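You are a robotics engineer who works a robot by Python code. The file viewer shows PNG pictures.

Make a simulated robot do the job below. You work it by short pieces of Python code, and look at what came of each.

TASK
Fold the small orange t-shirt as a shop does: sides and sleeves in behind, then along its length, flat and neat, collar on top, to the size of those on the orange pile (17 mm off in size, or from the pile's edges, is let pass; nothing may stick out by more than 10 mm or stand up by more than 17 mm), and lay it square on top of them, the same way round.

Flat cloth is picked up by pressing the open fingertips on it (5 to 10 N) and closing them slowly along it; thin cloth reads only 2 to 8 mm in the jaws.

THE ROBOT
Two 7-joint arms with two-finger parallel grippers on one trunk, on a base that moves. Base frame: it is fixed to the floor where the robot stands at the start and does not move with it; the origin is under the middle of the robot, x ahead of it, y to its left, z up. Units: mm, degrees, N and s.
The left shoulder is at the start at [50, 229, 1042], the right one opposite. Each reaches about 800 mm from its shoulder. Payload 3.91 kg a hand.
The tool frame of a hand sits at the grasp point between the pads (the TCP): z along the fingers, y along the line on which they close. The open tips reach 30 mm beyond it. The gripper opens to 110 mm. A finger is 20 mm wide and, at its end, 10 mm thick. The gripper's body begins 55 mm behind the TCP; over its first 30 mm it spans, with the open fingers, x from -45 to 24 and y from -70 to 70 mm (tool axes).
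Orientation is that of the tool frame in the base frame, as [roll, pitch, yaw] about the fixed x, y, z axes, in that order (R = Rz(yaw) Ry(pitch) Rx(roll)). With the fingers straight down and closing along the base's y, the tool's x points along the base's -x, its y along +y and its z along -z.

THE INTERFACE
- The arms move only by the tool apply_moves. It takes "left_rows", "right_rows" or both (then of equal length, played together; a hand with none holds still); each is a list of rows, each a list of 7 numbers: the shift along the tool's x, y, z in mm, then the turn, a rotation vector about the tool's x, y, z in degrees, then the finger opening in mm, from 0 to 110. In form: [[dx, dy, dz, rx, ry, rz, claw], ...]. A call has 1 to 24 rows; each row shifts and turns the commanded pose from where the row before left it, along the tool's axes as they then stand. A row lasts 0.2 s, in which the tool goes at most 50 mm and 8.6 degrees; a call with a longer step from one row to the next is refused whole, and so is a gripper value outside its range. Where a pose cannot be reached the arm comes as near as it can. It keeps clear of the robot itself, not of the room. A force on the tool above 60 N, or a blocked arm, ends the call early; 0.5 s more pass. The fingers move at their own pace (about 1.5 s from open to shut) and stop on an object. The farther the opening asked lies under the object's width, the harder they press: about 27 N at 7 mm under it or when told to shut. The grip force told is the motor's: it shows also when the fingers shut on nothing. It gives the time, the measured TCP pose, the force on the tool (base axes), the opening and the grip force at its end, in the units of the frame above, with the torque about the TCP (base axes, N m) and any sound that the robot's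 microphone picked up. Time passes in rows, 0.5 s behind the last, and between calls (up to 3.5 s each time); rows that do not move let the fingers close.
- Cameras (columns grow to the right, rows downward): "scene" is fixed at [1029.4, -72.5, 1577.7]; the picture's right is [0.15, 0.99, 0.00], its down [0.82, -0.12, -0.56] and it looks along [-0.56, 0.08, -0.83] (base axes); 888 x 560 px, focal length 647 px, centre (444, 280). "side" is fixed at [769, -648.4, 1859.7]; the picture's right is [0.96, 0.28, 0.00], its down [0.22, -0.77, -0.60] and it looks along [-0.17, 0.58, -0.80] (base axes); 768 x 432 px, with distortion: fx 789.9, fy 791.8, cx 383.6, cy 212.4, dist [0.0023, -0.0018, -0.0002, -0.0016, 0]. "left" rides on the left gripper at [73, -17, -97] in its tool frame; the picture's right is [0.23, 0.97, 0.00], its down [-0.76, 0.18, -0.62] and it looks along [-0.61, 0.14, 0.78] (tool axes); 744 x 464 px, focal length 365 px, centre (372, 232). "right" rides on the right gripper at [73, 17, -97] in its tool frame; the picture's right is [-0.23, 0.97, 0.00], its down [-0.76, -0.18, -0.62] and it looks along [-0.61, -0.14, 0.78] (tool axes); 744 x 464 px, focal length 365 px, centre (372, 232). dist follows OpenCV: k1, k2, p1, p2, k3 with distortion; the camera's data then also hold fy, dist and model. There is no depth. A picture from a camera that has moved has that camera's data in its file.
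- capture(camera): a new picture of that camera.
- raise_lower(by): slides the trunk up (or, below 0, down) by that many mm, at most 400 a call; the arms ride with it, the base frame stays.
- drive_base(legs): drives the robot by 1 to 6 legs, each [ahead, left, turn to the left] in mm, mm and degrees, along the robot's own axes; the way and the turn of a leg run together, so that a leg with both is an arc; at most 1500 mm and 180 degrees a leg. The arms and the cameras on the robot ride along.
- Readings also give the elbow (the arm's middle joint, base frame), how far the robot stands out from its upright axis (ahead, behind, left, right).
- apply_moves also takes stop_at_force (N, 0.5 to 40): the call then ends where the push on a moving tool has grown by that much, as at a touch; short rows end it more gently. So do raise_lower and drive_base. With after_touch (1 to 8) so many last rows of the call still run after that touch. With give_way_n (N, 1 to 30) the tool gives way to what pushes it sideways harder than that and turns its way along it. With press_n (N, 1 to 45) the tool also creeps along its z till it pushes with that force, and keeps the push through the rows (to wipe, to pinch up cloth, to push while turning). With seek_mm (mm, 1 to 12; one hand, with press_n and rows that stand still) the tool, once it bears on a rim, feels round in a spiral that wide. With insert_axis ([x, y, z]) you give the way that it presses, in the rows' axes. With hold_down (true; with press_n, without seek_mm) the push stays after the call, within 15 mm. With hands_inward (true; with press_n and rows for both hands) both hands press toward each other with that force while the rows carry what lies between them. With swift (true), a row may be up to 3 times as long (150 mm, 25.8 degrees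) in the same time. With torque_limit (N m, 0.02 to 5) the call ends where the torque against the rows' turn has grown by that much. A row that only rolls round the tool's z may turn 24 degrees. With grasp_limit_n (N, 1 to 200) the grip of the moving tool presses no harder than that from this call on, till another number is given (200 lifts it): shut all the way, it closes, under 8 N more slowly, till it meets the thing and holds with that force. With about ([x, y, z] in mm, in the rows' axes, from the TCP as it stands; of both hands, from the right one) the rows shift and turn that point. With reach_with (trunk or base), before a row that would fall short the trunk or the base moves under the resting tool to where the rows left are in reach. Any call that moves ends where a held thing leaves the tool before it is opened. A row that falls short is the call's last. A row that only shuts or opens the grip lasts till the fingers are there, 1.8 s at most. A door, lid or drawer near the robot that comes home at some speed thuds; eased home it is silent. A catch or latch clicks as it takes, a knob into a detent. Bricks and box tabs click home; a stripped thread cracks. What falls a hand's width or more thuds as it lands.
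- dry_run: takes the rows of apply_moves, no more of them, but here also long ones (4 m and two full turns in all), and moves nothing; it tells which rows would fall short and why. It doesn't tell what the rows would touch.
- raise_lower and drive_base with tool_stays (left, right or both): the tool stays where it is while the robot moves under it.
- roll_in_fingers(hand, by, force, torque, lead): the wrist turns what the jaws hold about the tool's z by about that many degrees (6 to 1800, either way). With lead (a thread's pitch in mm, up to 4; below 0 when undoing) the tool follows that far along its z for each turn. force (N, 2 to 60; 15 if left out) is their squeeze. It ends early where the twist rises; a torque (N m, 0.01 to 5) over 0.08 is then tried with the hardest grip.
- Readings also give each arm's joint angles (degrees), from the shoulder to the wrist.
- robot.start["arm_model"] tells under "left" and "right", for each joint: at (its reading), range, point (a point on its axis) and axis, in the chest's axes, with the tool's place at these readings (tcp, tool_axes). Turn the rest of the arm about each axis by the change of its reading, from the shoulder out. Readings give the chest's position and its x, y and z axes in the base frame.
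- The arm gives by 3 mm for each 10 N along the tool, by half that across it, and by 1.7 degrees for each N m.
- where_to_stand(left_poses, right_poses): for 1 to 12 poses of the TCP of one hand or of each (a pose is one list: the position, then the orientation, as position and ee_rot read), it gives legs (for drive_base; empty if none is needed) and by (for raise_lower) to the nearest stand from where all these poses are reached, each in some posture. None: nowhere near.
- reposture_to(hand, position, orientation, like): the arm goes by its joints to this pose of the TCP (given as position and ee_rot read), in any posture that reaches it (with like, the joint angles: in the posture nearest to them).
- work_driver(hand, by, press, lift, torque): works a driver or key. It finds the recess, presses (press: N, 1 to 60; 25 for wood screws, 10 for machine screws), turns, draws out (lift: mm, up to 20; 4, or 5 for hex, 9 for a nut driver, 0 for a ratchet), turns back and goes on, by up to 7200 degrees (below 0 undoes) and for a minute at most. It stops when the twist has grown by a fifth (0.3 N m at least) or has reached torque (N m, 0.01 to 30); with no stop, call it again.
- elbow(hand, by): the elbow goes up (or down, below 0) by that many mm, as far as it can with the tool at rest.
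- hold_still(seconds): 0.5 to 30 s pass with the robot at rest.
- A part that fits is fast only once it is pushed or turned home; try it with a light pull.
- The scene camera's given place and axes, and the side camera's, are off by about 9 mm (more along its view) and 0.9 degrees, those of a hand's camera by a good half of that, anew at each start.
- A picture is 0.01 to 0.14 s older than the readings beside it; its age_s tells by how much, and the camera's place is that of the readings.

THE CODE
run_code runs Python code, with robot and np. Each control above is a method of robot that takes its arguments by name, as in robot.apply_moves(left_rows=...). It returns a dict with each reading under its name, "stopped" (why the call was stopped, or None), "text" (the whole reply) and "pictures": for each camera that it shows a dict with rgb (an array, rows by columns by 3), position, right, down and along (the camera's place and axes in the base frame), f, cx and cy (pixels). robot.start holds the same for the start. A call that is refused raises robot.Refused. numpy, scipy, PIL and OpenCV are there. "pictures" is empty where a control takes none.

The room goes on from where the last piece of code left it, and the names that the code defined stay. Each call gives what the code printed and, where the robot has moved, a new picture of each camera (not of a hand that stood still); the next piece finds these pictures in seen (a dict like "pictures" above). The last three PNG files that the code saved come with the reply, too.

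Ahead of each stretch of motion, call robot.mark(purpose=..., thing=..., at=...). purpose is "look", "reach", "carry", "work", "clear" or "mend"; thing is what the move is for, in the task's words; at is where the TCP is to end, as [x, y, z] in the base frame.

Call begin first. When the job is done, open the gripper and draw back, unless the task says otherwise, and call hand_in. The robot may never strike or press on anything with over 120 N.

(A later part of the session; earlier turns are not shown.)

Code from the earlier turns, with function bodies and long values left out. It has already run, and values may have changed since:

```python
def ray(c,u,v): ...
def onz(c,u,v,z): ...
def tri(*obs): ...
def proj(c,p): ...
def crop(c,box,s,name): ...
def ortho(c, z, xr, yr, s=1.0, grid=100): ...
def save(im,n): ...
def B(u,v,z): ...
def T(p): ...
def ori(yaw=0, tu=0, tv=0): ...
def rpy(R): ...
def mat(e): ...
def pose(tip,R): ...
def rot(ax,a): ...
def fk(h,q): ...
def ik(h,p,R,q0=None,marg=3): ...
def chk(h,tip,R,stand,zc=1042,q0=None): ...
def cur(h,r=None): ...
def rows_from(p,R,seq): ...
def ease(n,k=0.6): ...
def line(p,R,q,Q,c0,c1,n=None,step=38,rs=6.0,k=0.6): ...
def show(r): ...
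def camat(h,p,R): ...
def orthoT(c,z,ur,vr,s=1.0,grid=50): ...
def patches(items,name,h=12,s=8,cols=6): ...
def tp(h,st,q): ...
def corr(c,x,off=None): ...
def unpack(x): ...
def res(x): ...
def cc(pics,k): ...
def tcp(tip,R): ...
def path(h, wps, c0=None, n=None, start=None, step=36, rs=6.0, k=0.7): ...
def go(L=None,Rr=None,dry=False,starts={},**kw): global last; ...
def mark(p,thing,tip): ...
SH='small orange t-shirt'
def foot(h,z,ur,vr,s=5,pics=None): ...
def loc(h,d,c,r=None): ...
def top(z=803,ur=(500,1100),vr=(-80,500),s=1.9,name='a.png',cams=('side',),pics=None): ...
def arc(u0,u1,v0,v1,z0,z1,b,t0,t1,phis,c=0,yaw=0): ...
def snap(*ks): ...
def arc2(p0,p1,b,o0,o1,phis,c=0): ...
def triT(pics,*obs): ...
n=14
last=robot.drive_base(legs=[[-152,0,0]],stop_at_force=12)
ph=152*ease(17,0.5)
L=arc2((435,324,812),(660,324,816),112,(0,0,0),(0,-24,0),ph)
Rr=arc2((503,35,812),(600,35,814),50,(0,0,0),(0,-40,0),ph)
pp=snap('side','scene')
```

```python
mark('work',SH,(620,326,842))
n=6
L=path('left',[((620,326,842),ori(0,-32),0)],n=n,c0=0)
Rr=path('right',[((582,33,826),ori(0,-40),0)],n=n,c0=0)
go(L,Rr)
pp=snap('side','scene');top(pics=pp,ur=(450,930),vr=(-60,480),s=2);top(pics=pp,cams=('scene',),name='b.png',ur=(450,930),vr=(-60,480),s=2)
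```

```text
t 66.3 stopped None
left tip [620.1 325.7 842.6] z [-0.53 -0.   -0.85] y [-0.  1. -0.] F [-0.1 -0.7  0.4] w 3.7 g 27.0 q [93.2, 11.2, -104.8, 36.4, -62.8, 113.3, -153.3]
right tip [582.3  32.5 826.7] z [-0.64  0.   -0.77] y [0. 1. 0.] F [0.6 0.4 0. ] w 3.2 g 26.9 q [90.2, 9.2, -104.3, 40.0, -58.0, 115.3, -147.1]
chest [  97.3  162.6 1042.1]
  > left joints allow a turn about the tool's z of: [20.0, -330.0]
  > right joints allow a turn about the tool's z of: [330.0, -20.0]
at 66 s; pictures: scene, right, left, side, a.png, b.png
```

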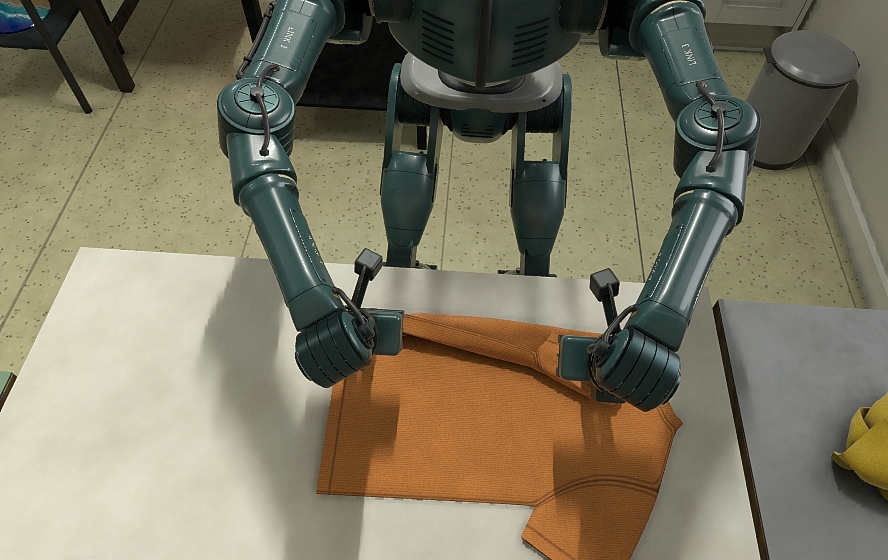

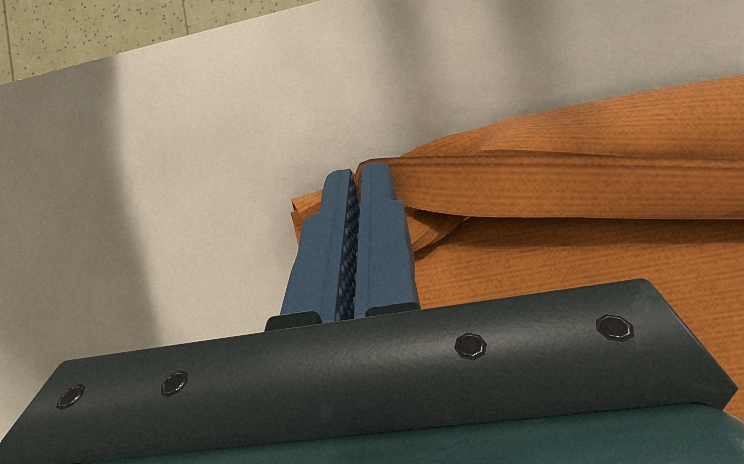

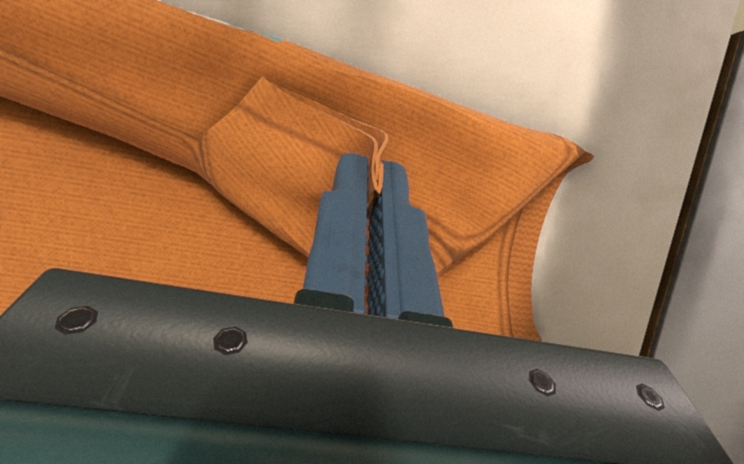

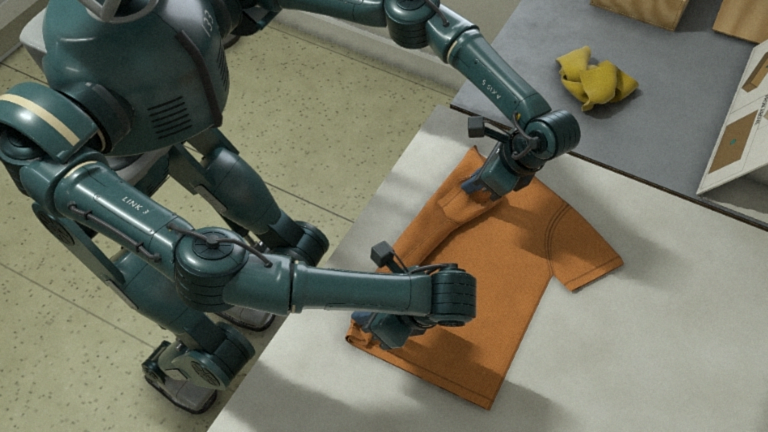

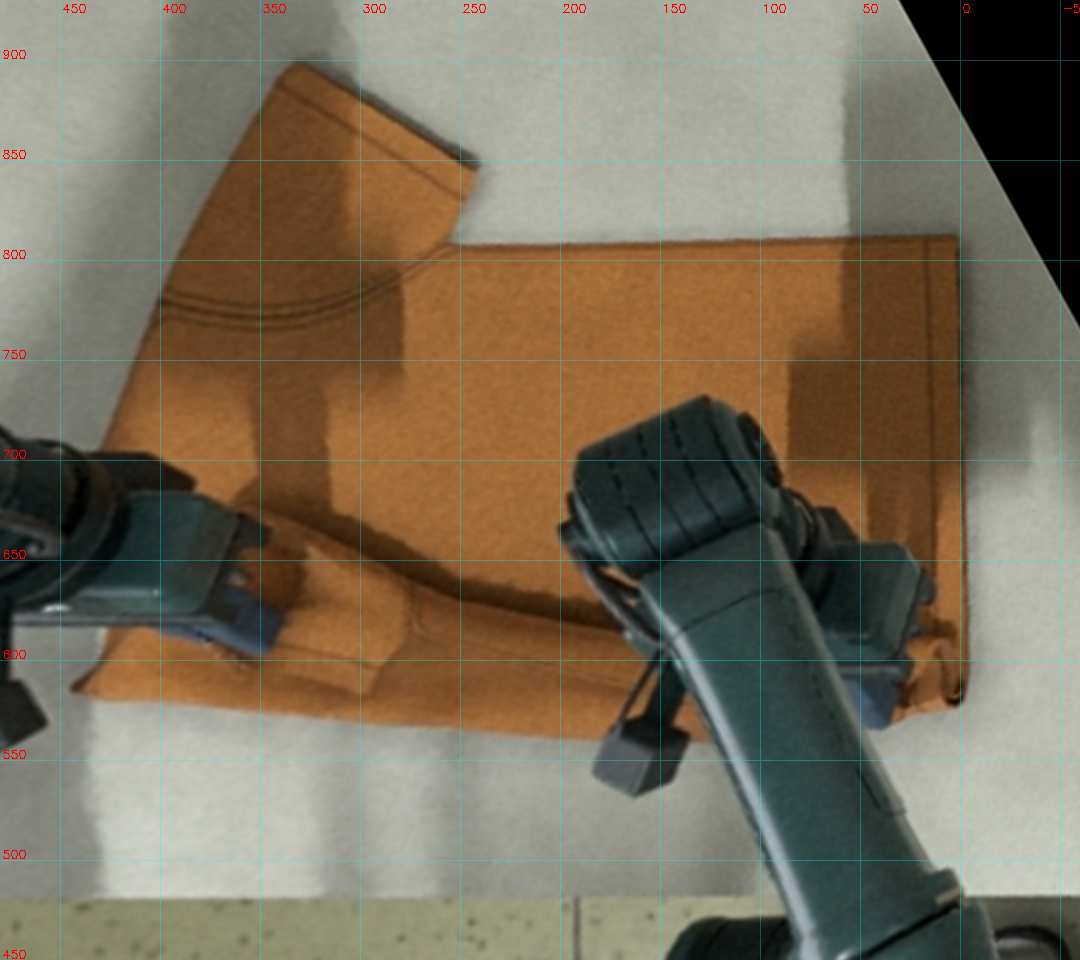

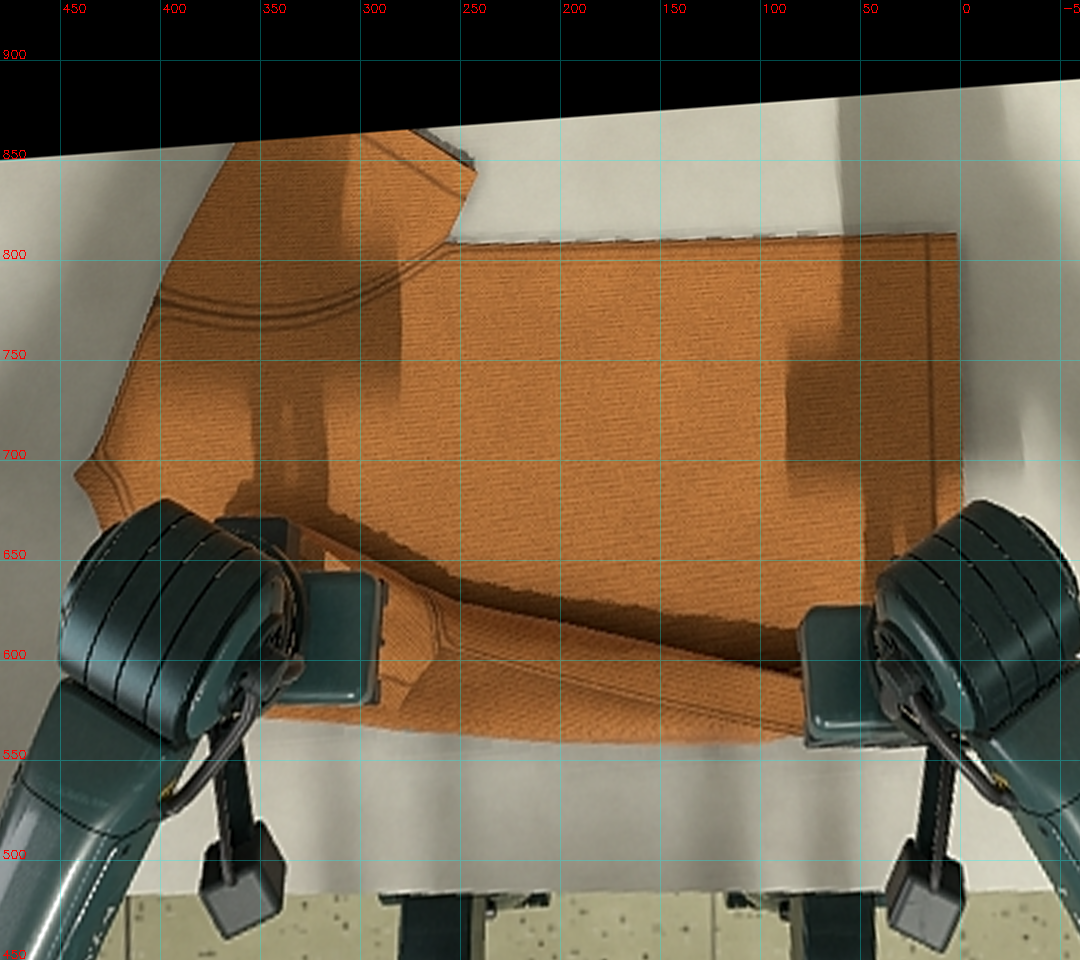

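```python
mark('mend',SH,(478,338,885))
n=15
L=path('left',[((590,331,890),ori(10,-20,0),0),((535,336,915),ori(32,-8,-10),0),((478,338,885),ori(60,0,-18),0)],n=n,c0=0,k=0.5)
Rr=path('right',[((570,33,846),ori(-10,-24,0),0),((548,33,854),ori(-35,-10,10),0),((522,33,843),ori(-65,0,18),0)],n=n,c0=0,k=0.5)
go(L,Rr)
pp=snap('side','scene');top(pics=pp,ur=(450,930),vr=(-60,480),s=2);top(pics=pp,cams=('scene',),name='b.png',ur=(450,930),vr=(-60,480),s=2)
```

```text
t 69.7 stopped None
left tip [477.5 337.1 885.9] z [-0.   -0.32 -0.95] y [-0.86  0.48 -0.16] F [ 0.3 -2.8 -0.5] w 3.7 g 27.3 q [111.4, 61.3, -104.5, 121.4, -69.2, 72.9, -63.1]
right tip [521.7  34.3 843.5] z [-0.01  0.31 -0.95] y [0.91 0.4  0.13] F [0.  3.4 0. ] w 3.2 g 27.2 q [107.1, 47.4, -109.3, 111.2, -71.6, 64.4, -57.3]
chest [  97.7  162.7 1043. ]
  > left joints allow a turn about the tool's z of: [110.0, -250.0]
  > right joints allow a turn about the tool's z of: [250.0, -110.0]
at 70 s; pictures: scene, right, left, side, a.png, b.png
```

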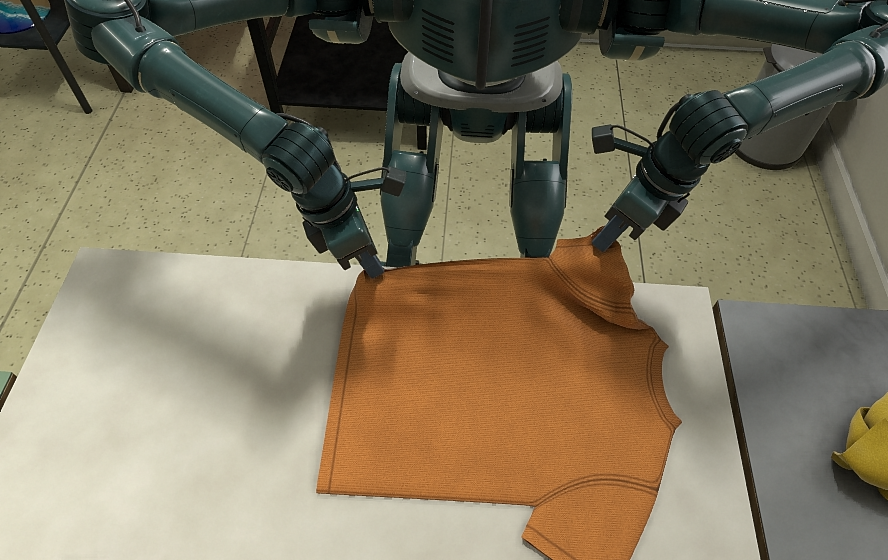

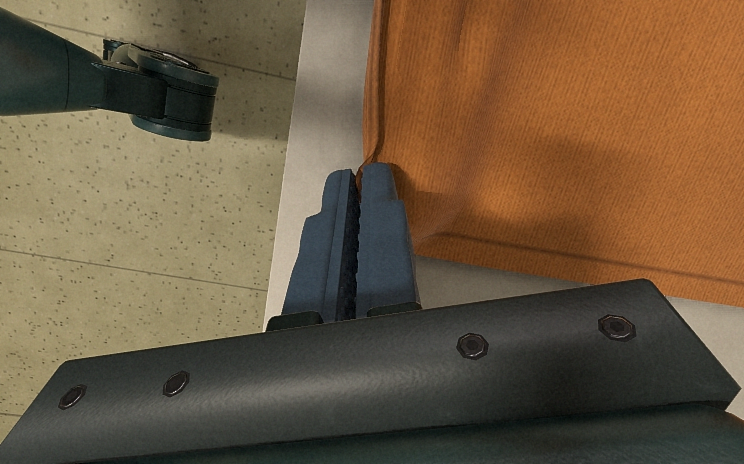

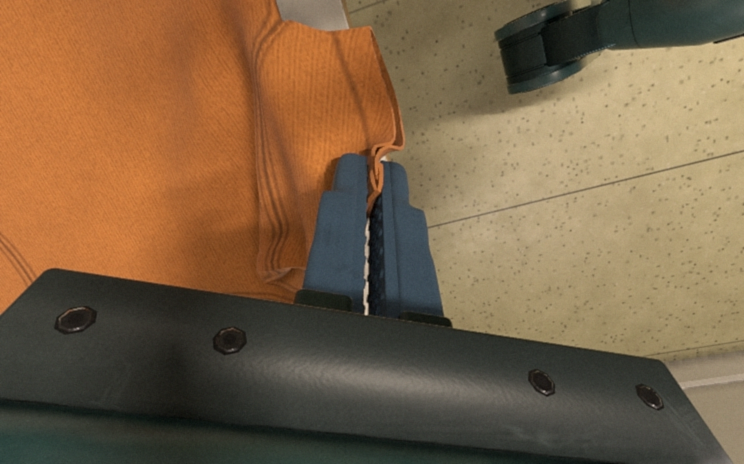

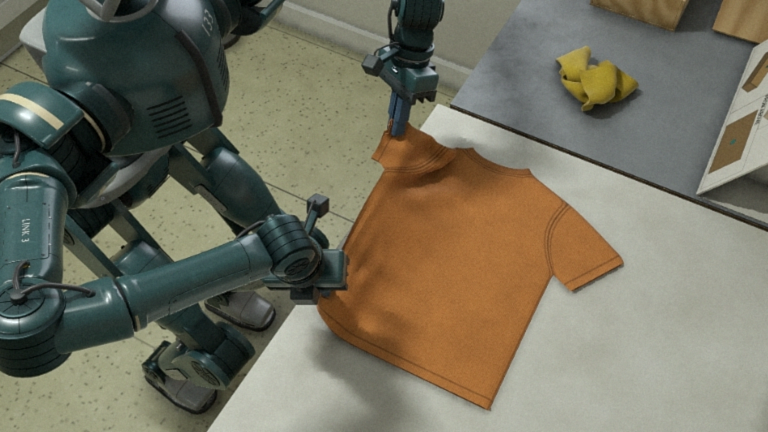

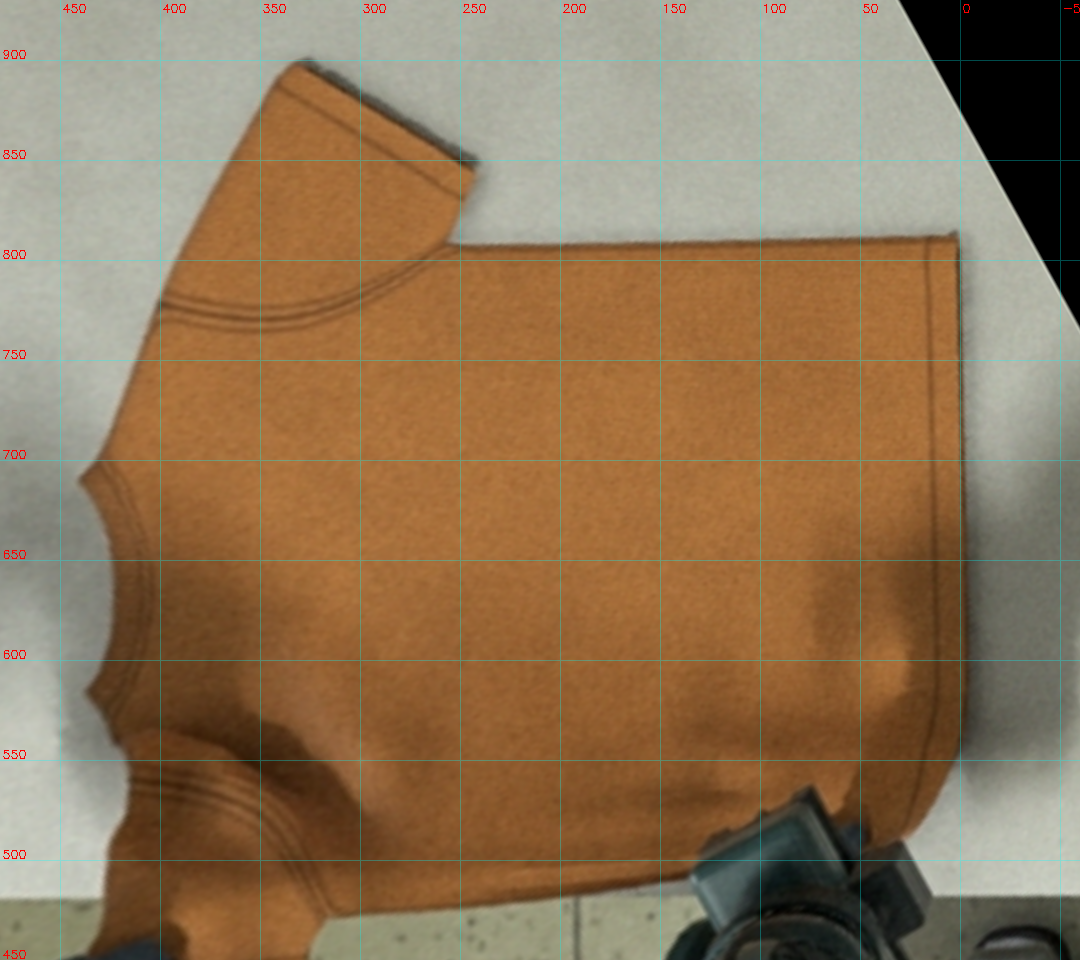

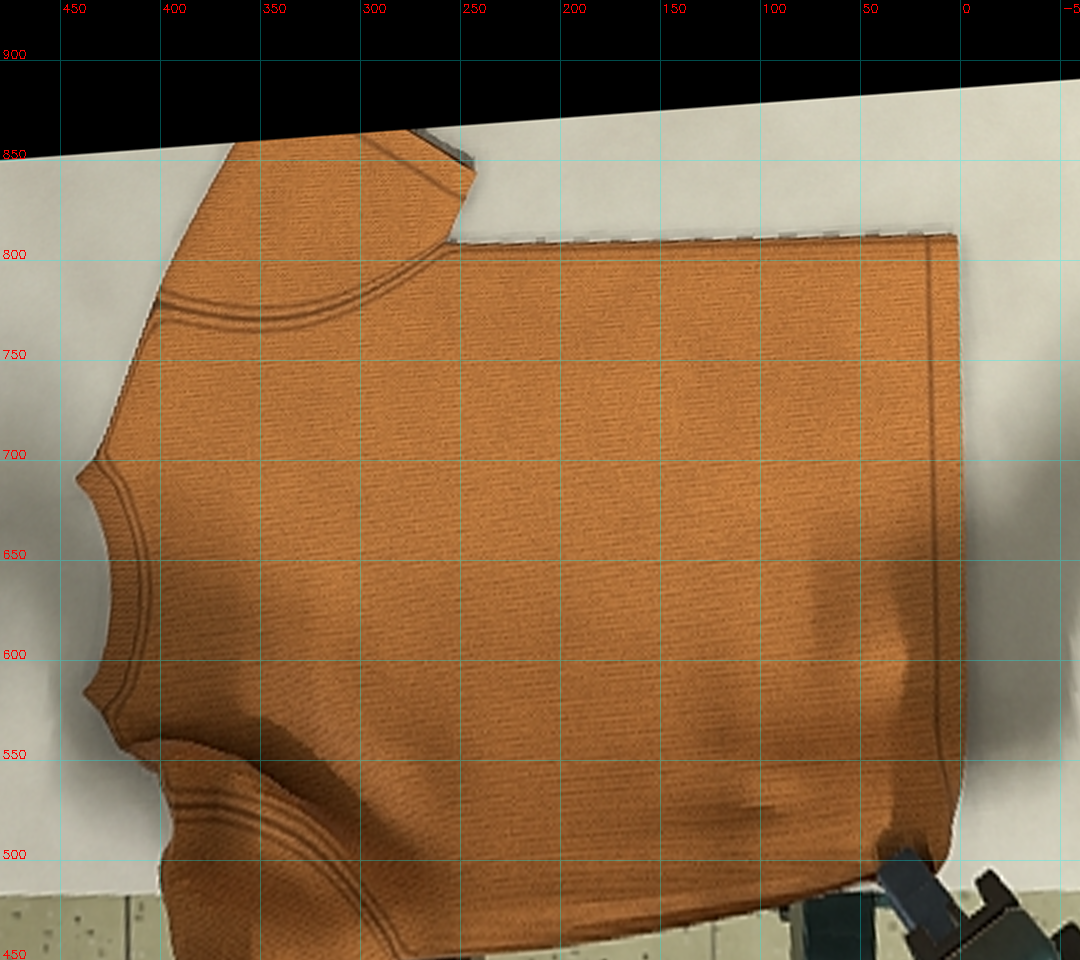

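```python
mark('work',SH,(635,328,848))
n=18
L=path('left',[((540,331,898),ori(92,0,-18),0),((603,329,878),ori(122,2,-16),0),((635,328,848),ori(148,5,-14),0)],n=n,c0=0,k=0.4)
Rr=path('right',[((550,43,846),ori(-100,0,18),0),((575,46,836),ori(-135,2,18),0),((588,46,824),ori(-168,5,18),0)],n=n,c0=0,k=0.4)
go(L,Rr)
pp=snap('side','scene');top(pics=pp,ur=(450,930),vr=(-60,480),s=2);top(pics=pp,cams=('scene',),name='b.png',ur=(450,930),vr=(-60,480),s=2)
```

```text
t 73.9 stopped None
left tip [636.  329.9 846.8] z [ 0.09 -0.24 -0.97] y [-0.52 -0.84  0.16] F [-0.1 -0.8 -0.1] w 3.7 g 26.9 q [110.3, 38.8, -117.1, 87.6, -66.2, 63.9, 10.0]
right tip [588.9  45.1 823.7] z [ 0.09  0.3  -0.95] y [ 0.21 -0.94 -0.28] F [0.6 0.9 0.1] w 3.2 g 27.1 q [112.9, 36.8, -122.7, 99.5, -66.8, 52.3, 39.6]
chest [  97.6  162.6 1041.2]
  > left joints allow a turn about the tool's z of: [180.0, -170.0]
  > right joints allow a turn about the tool's z of: [150.0, -210.0]
at 74 s; pictures: scene, right, left, side, a.png, b.png
```

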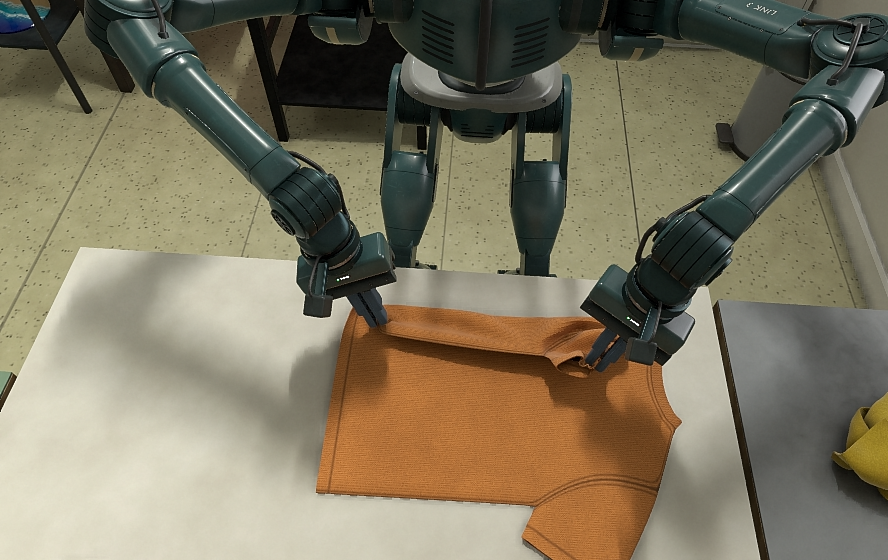

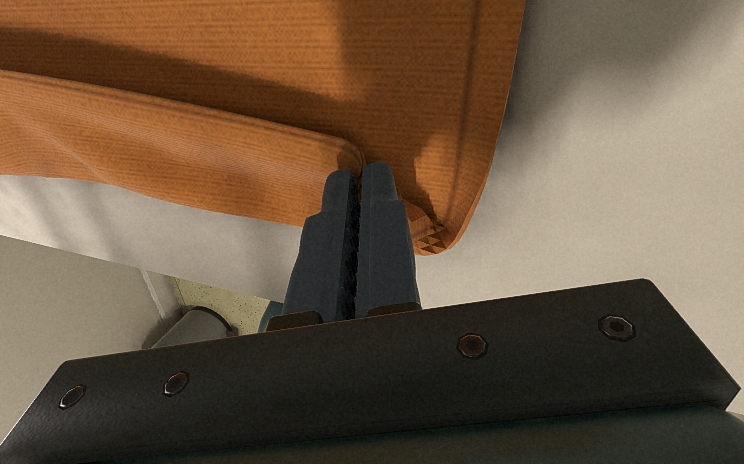

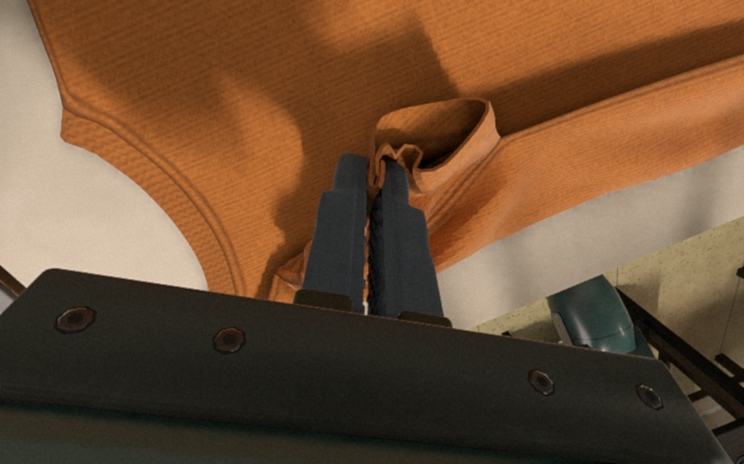

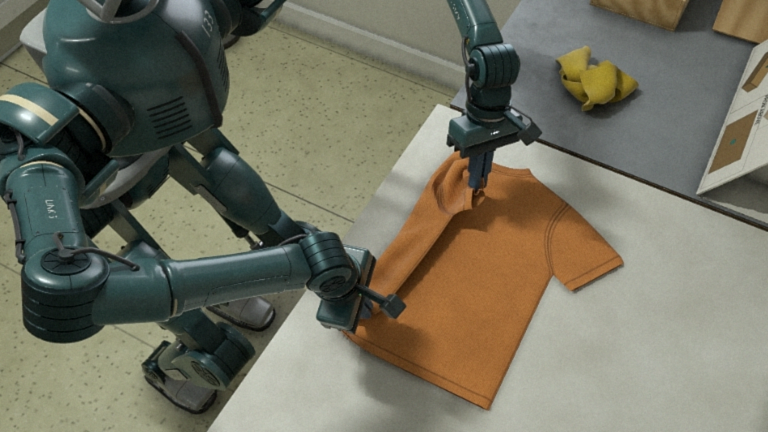

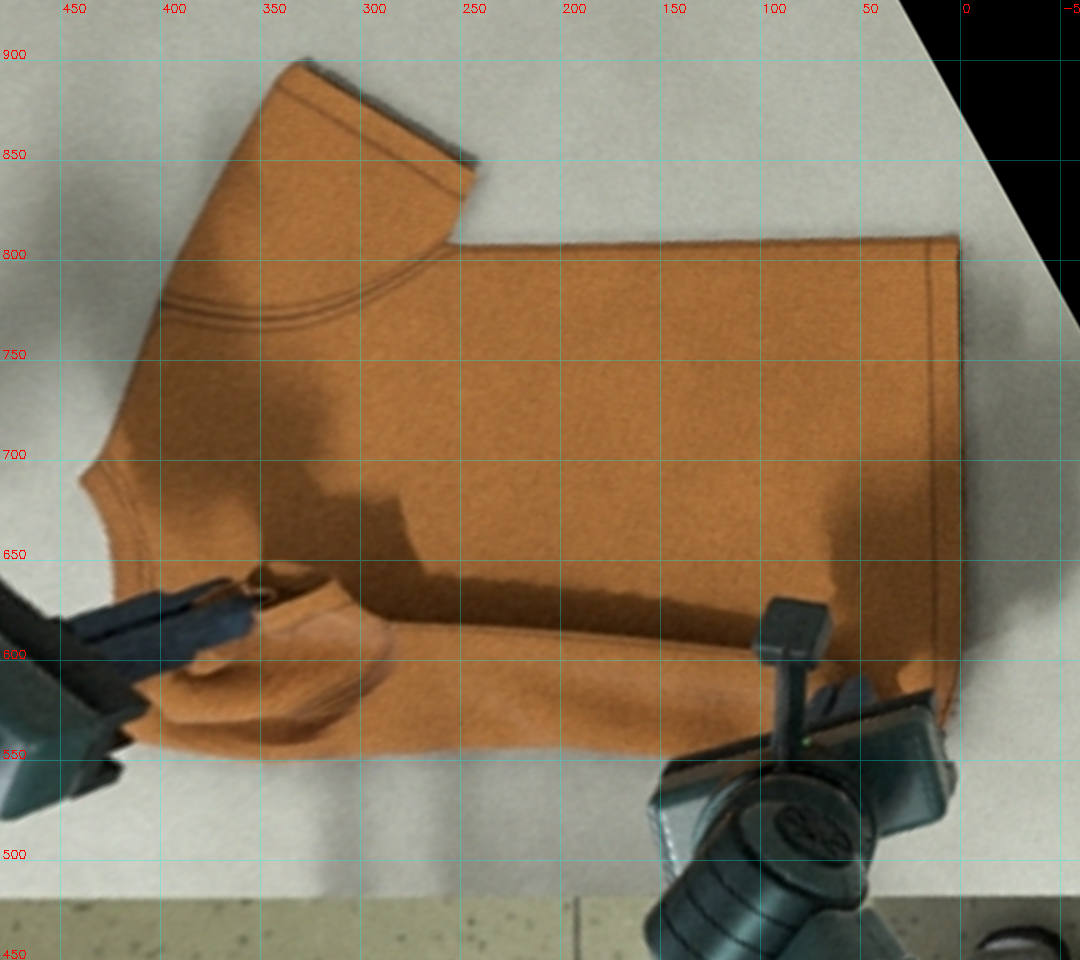

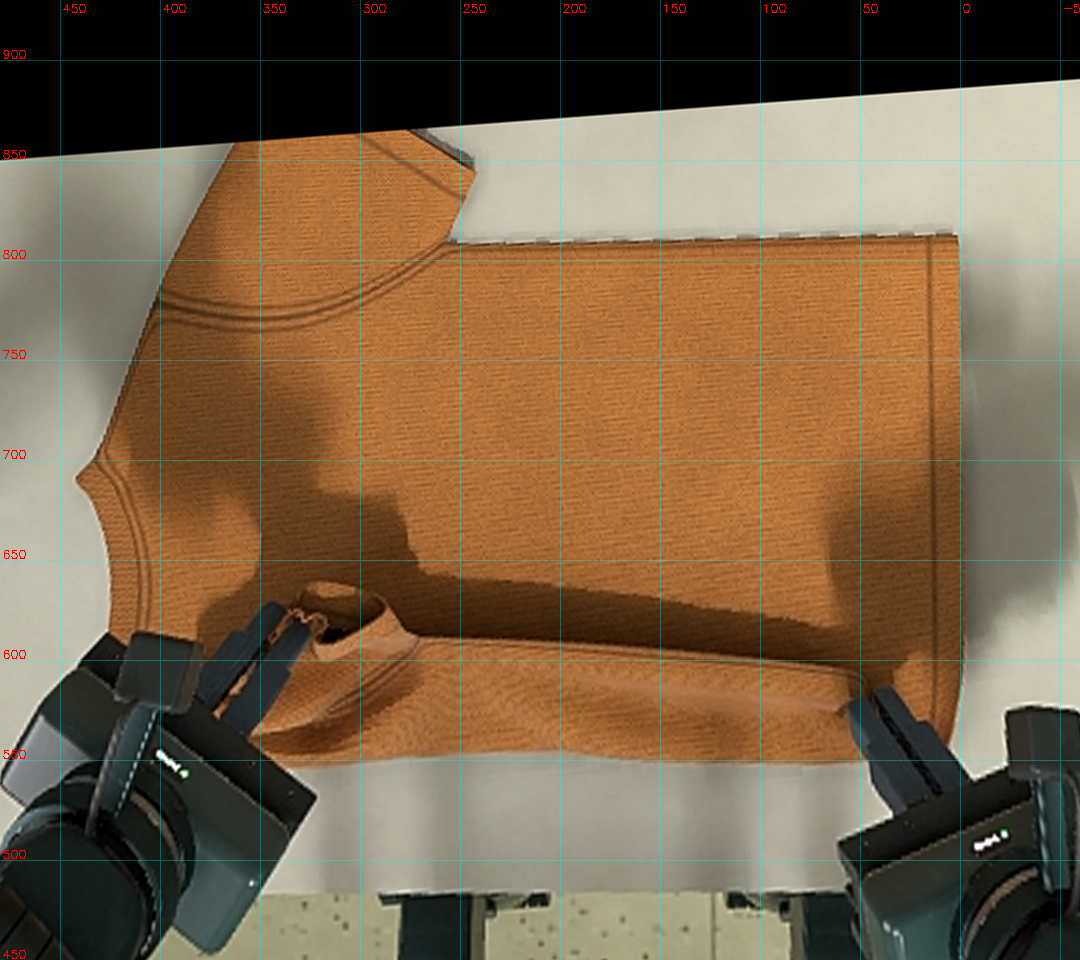

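```python
mark('work',SH,(672,316,820))
n=6
L=path('left',[((672,316,820),ori(152,5,-12),0)],n=n,c0=0)
Rr=path('right',[((606,40,813),ori(-175,5,15),0)],n=n,c0=0)
go(L,Rr)
pp=snap('side','scene');top(pics=pp,ur=(500,830),vr=(-60,480),s=2);top(pics=pp,cams=('scene',),name='b.png',ur=(500,830),vr=(-60,480),s=2)
```

```text
t 75.3 stopped None
left tip [671.8 316.3 819.9] z [ 0.09 -0.21 -0.97] y [-0.47 -0.87  0.15] F [-0.2 -0.6  0.3] w 3.7 g 26.9 q [105.2, 31.1, -116.9, 76.1, -65.7, 63.8, 10.2]
right tip [605.8  39.8 813.1] z [ 0.08  0.26 -0.96] y [ 0.09 -0.96 -0.25] F [-0.1  0.9 -0.1] w 3.2 g 27.1 q [111.5, 33.6, -123.6, 94.1, -65.6, 54.1, 43.6]
chest [  97.6  162.6 1041.2]
  > left joints allow a turn about the tool's z of: [180.0, -170.0]
  > right joints allow a turn about the tool's z of: [140.0, -220.0]
at 75 s; pictures: scene, right, left, side, a.png, b.png
```

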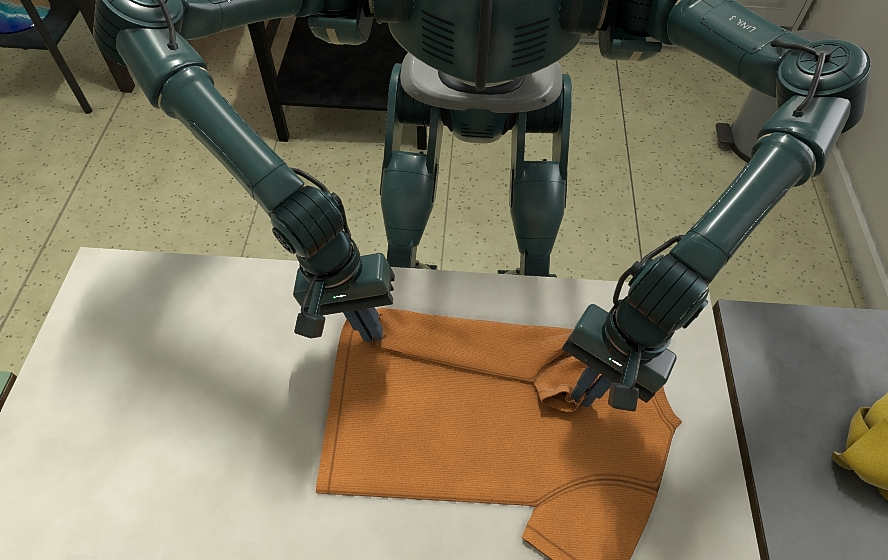

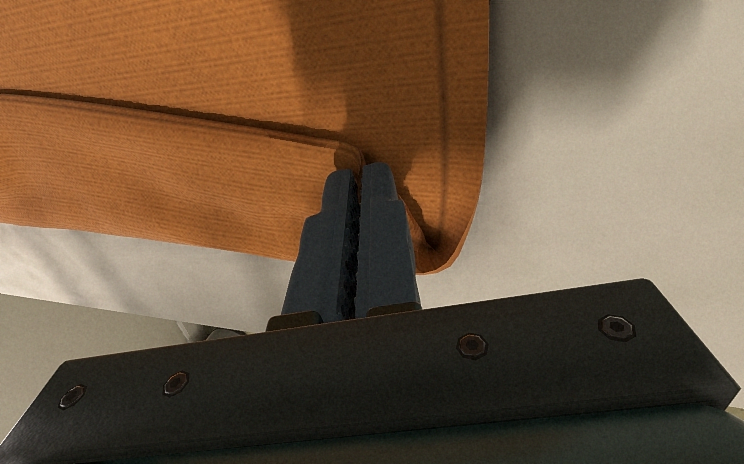

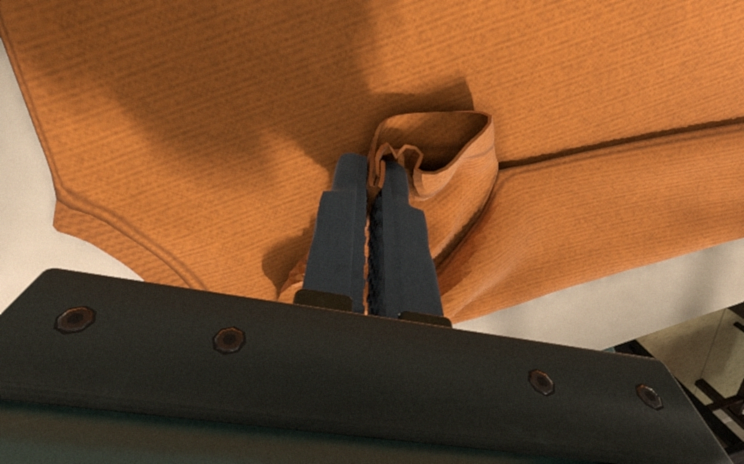

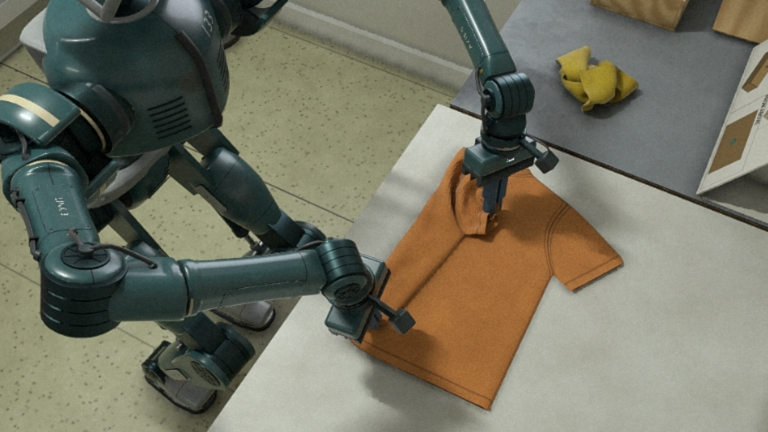

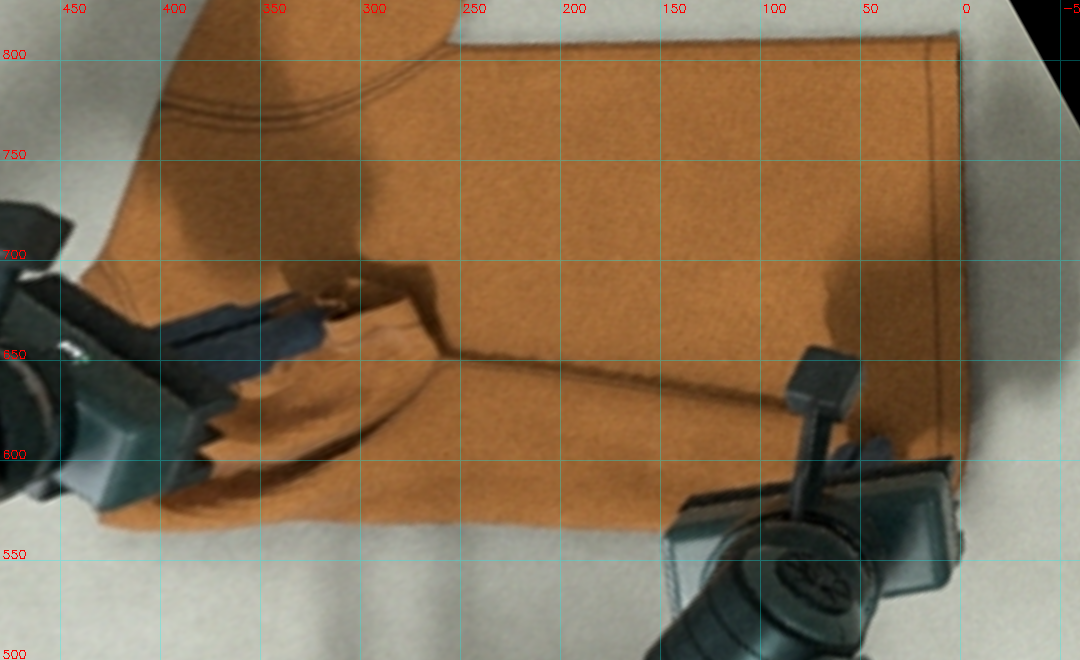

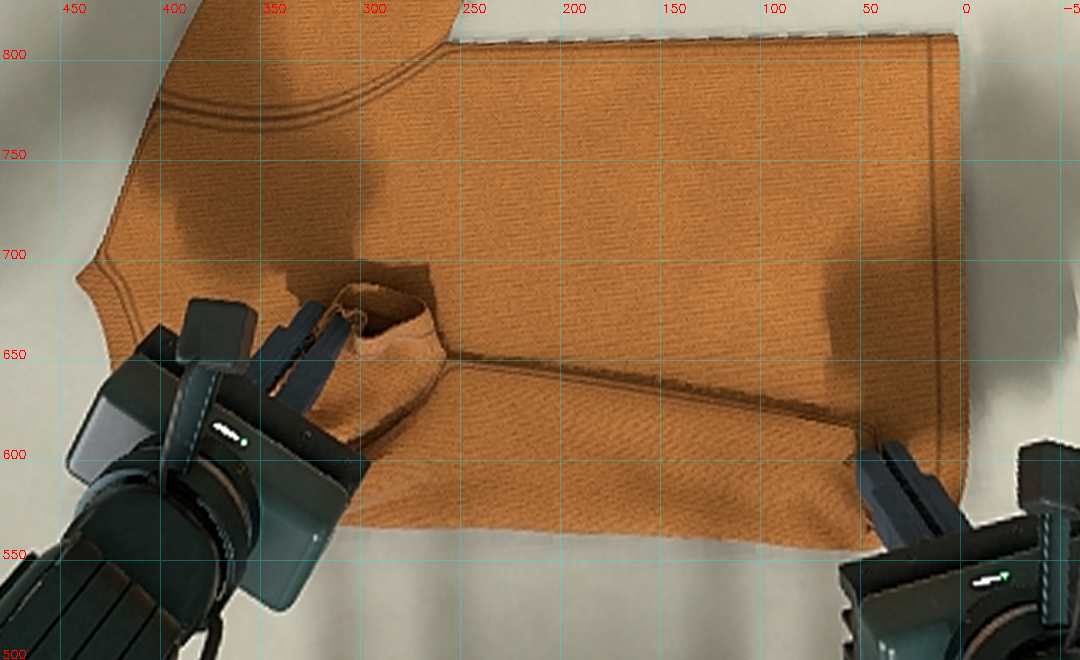

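```python
mark('mend',SH,(505,326,895))
n=10
L=path('left',[((620,320,875),ori(138,4,-14),0),((548,324,905),ori(120,2,-16),0),((503,326,893),ori(108,0,-17),0)],n=n,c0=0,k=0.5)
Rr=path('right',[((582,46,836),ori(-158,4,16),0),((555,48,847),ori(-138,2,17),0),((538,48,845),ori(-122,0,18),0)],n=n,c0=0,k=0.5)
sL,sR=L[-1][:2],Rr[-1][:2]
n=12
L+=path('left',[((545,324,897),ori(118,0,-17),0),((603,322,878),ori(135,2,-16),0),((636,319,850),ori(150,5,-14),0)],n=n,c0=0,k=0.5,start=sL)
Rr+=path('right',[((553,48,845),ori(-135,0,18),0),((578,47,835),ori(-155,2,17),0),((594,45,822),ori(-172,5,16),0)],n=n,c0=0,k=0.5,start=sR)
go(L,Rr)
pp=snap('side','scene');top(pics=pp,ur=(500,830),vr=(-60,480),s=2);top(pics=pp,cams=('scene',),name='b.png',ur=(500,830),vr=(-60,480),s=2)
```

```text
t 80.3 stopped None
left tip [636.1 318.5 850.6] z [ 0.09 -0.23 -0.97] y [-0.5  -0.85  0.16] F [-0.2 -0.3  0.1] w 3.7 g 26.7 q [110.8, 36.8, -117.3, 87.0, -65.3, 64.1, 12.6]
right tip [594.2  45.3 822. ] z [ 0.09  0.28 -0.96] y [ 0.14 -0.95 -0.27] F [0.5 0.7 0.4] w 3.2 g 27.2 q [112.9, 35.0, -123.3, 97.6, -66.0, 53.1, 43.0]
chest [  97.3  162.7 1042. ]
  > left joints allow a turn about the tool's z of: [190.0, -170.0]
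  > right joints allow a turn about the tool's z of: [140.0, -220.0]
at 81 s; pictures: scene, right, left, side, a.png, b.png
```

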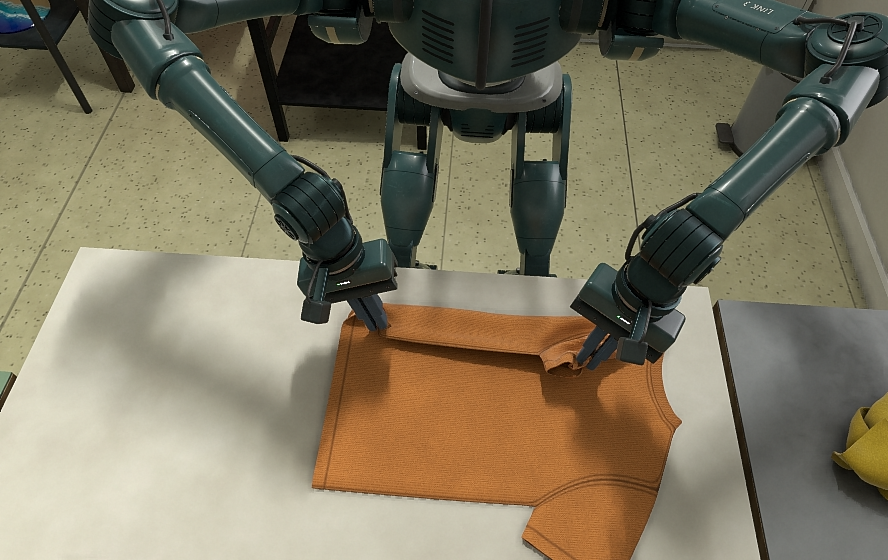

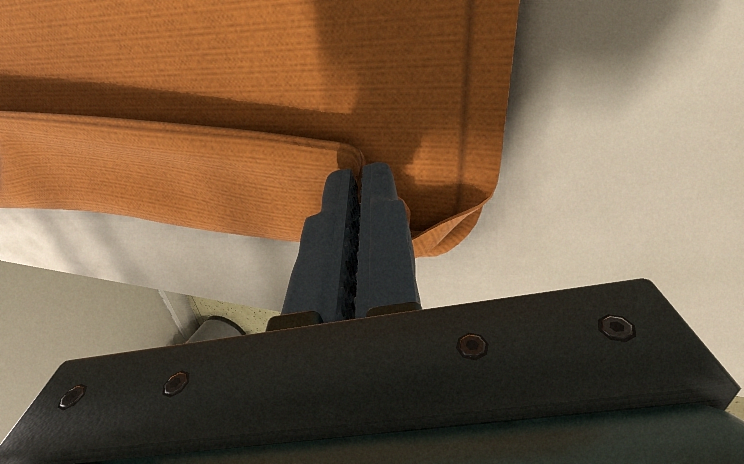

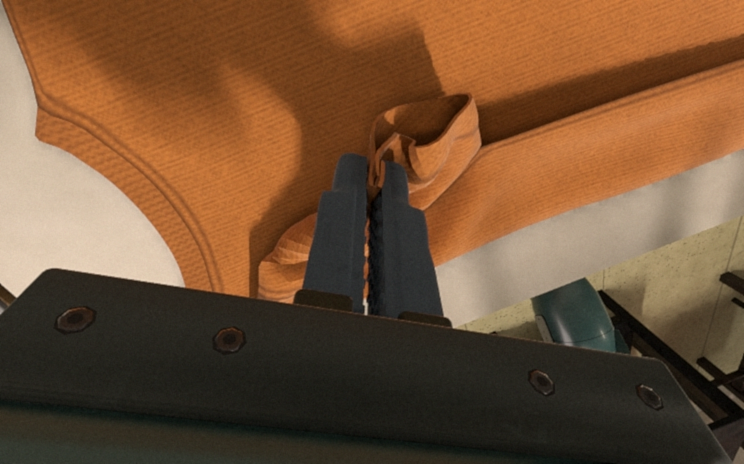

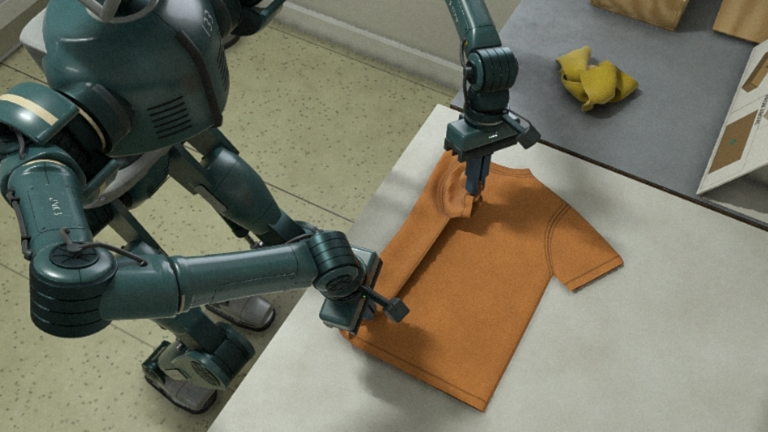

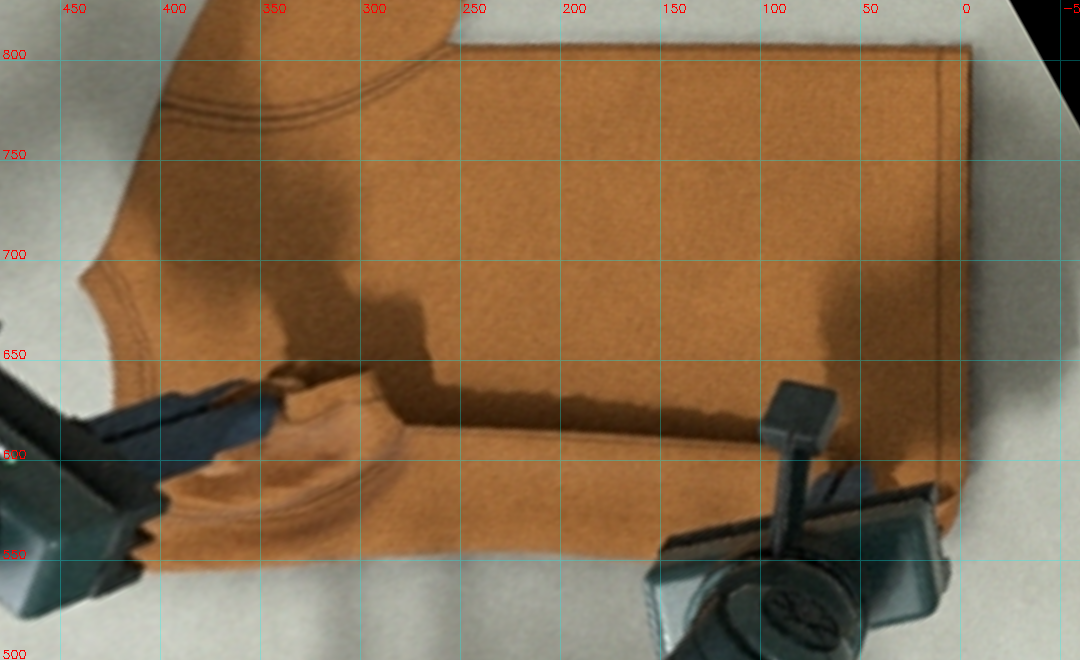

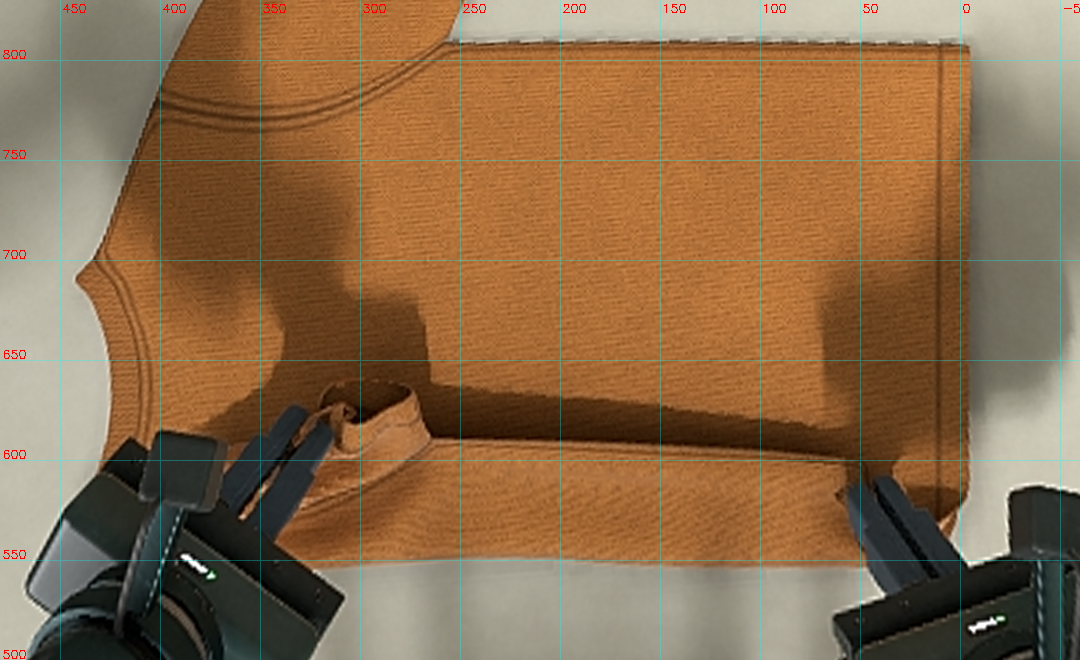

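```python
mark('clear',SH,(655,335,900))
Rl_,Rr_=cur('left')[1],cur('right')[1]
def S_(tips,R): return [(tcp(t[:3],R),R,t[3]) for t in tips]
L=S_([(640,319,850,14),(644,321,850,28),(648,324,852,40),(651,328,860,44),(654,332,878,44),(655,335,900,44)],Rl_)
Rr=S_([(597,44,822,14),(599,41,823,24),(600,38,826,32),(601,35,836,36),(602,32,856,36),(603,30,880,36)],Rr_)
go(L,Rr)
pp=snap('side','scene');top(pics=pp,ur=(500,830),vr=(-60,480),s=2);top(pics=pp,cams=('scene',),name='b.png',ur=(500,830),vr=(-60,480),s=2)
```

```text
t 82.2 stopped None
left tip [655.3 335.2 899.9] z [ 0.08 -0.24 -0.97] y [-0.5  -0.85  0.17] F [-0.2 -0.  -0.1] w 43.7 g 0.1 q [113.3, 36.4, -114.2, 79.9, -61.8, 71.8, 7.5]
right tip [602.7  30.  880.7] z [ 0.09  0.28 -0.96] y [ 0.14 -0.95 -0.27] F [ 0.3 -0.   0.2] w 36.1 g 0.1 q [118.6, 37.1, -121.0, 95.2, -60.3, 60.6, 38.9]
chest [  97.5  162.6 1041.5]
  > left joints allow a turn about the tool's z of: [180.0, -180.0]
  > right joints allow a turn about the tool's z of: [150.0, -210.0]
at 82 s; pictures: scene, right, left, side, a.png, b.png
```

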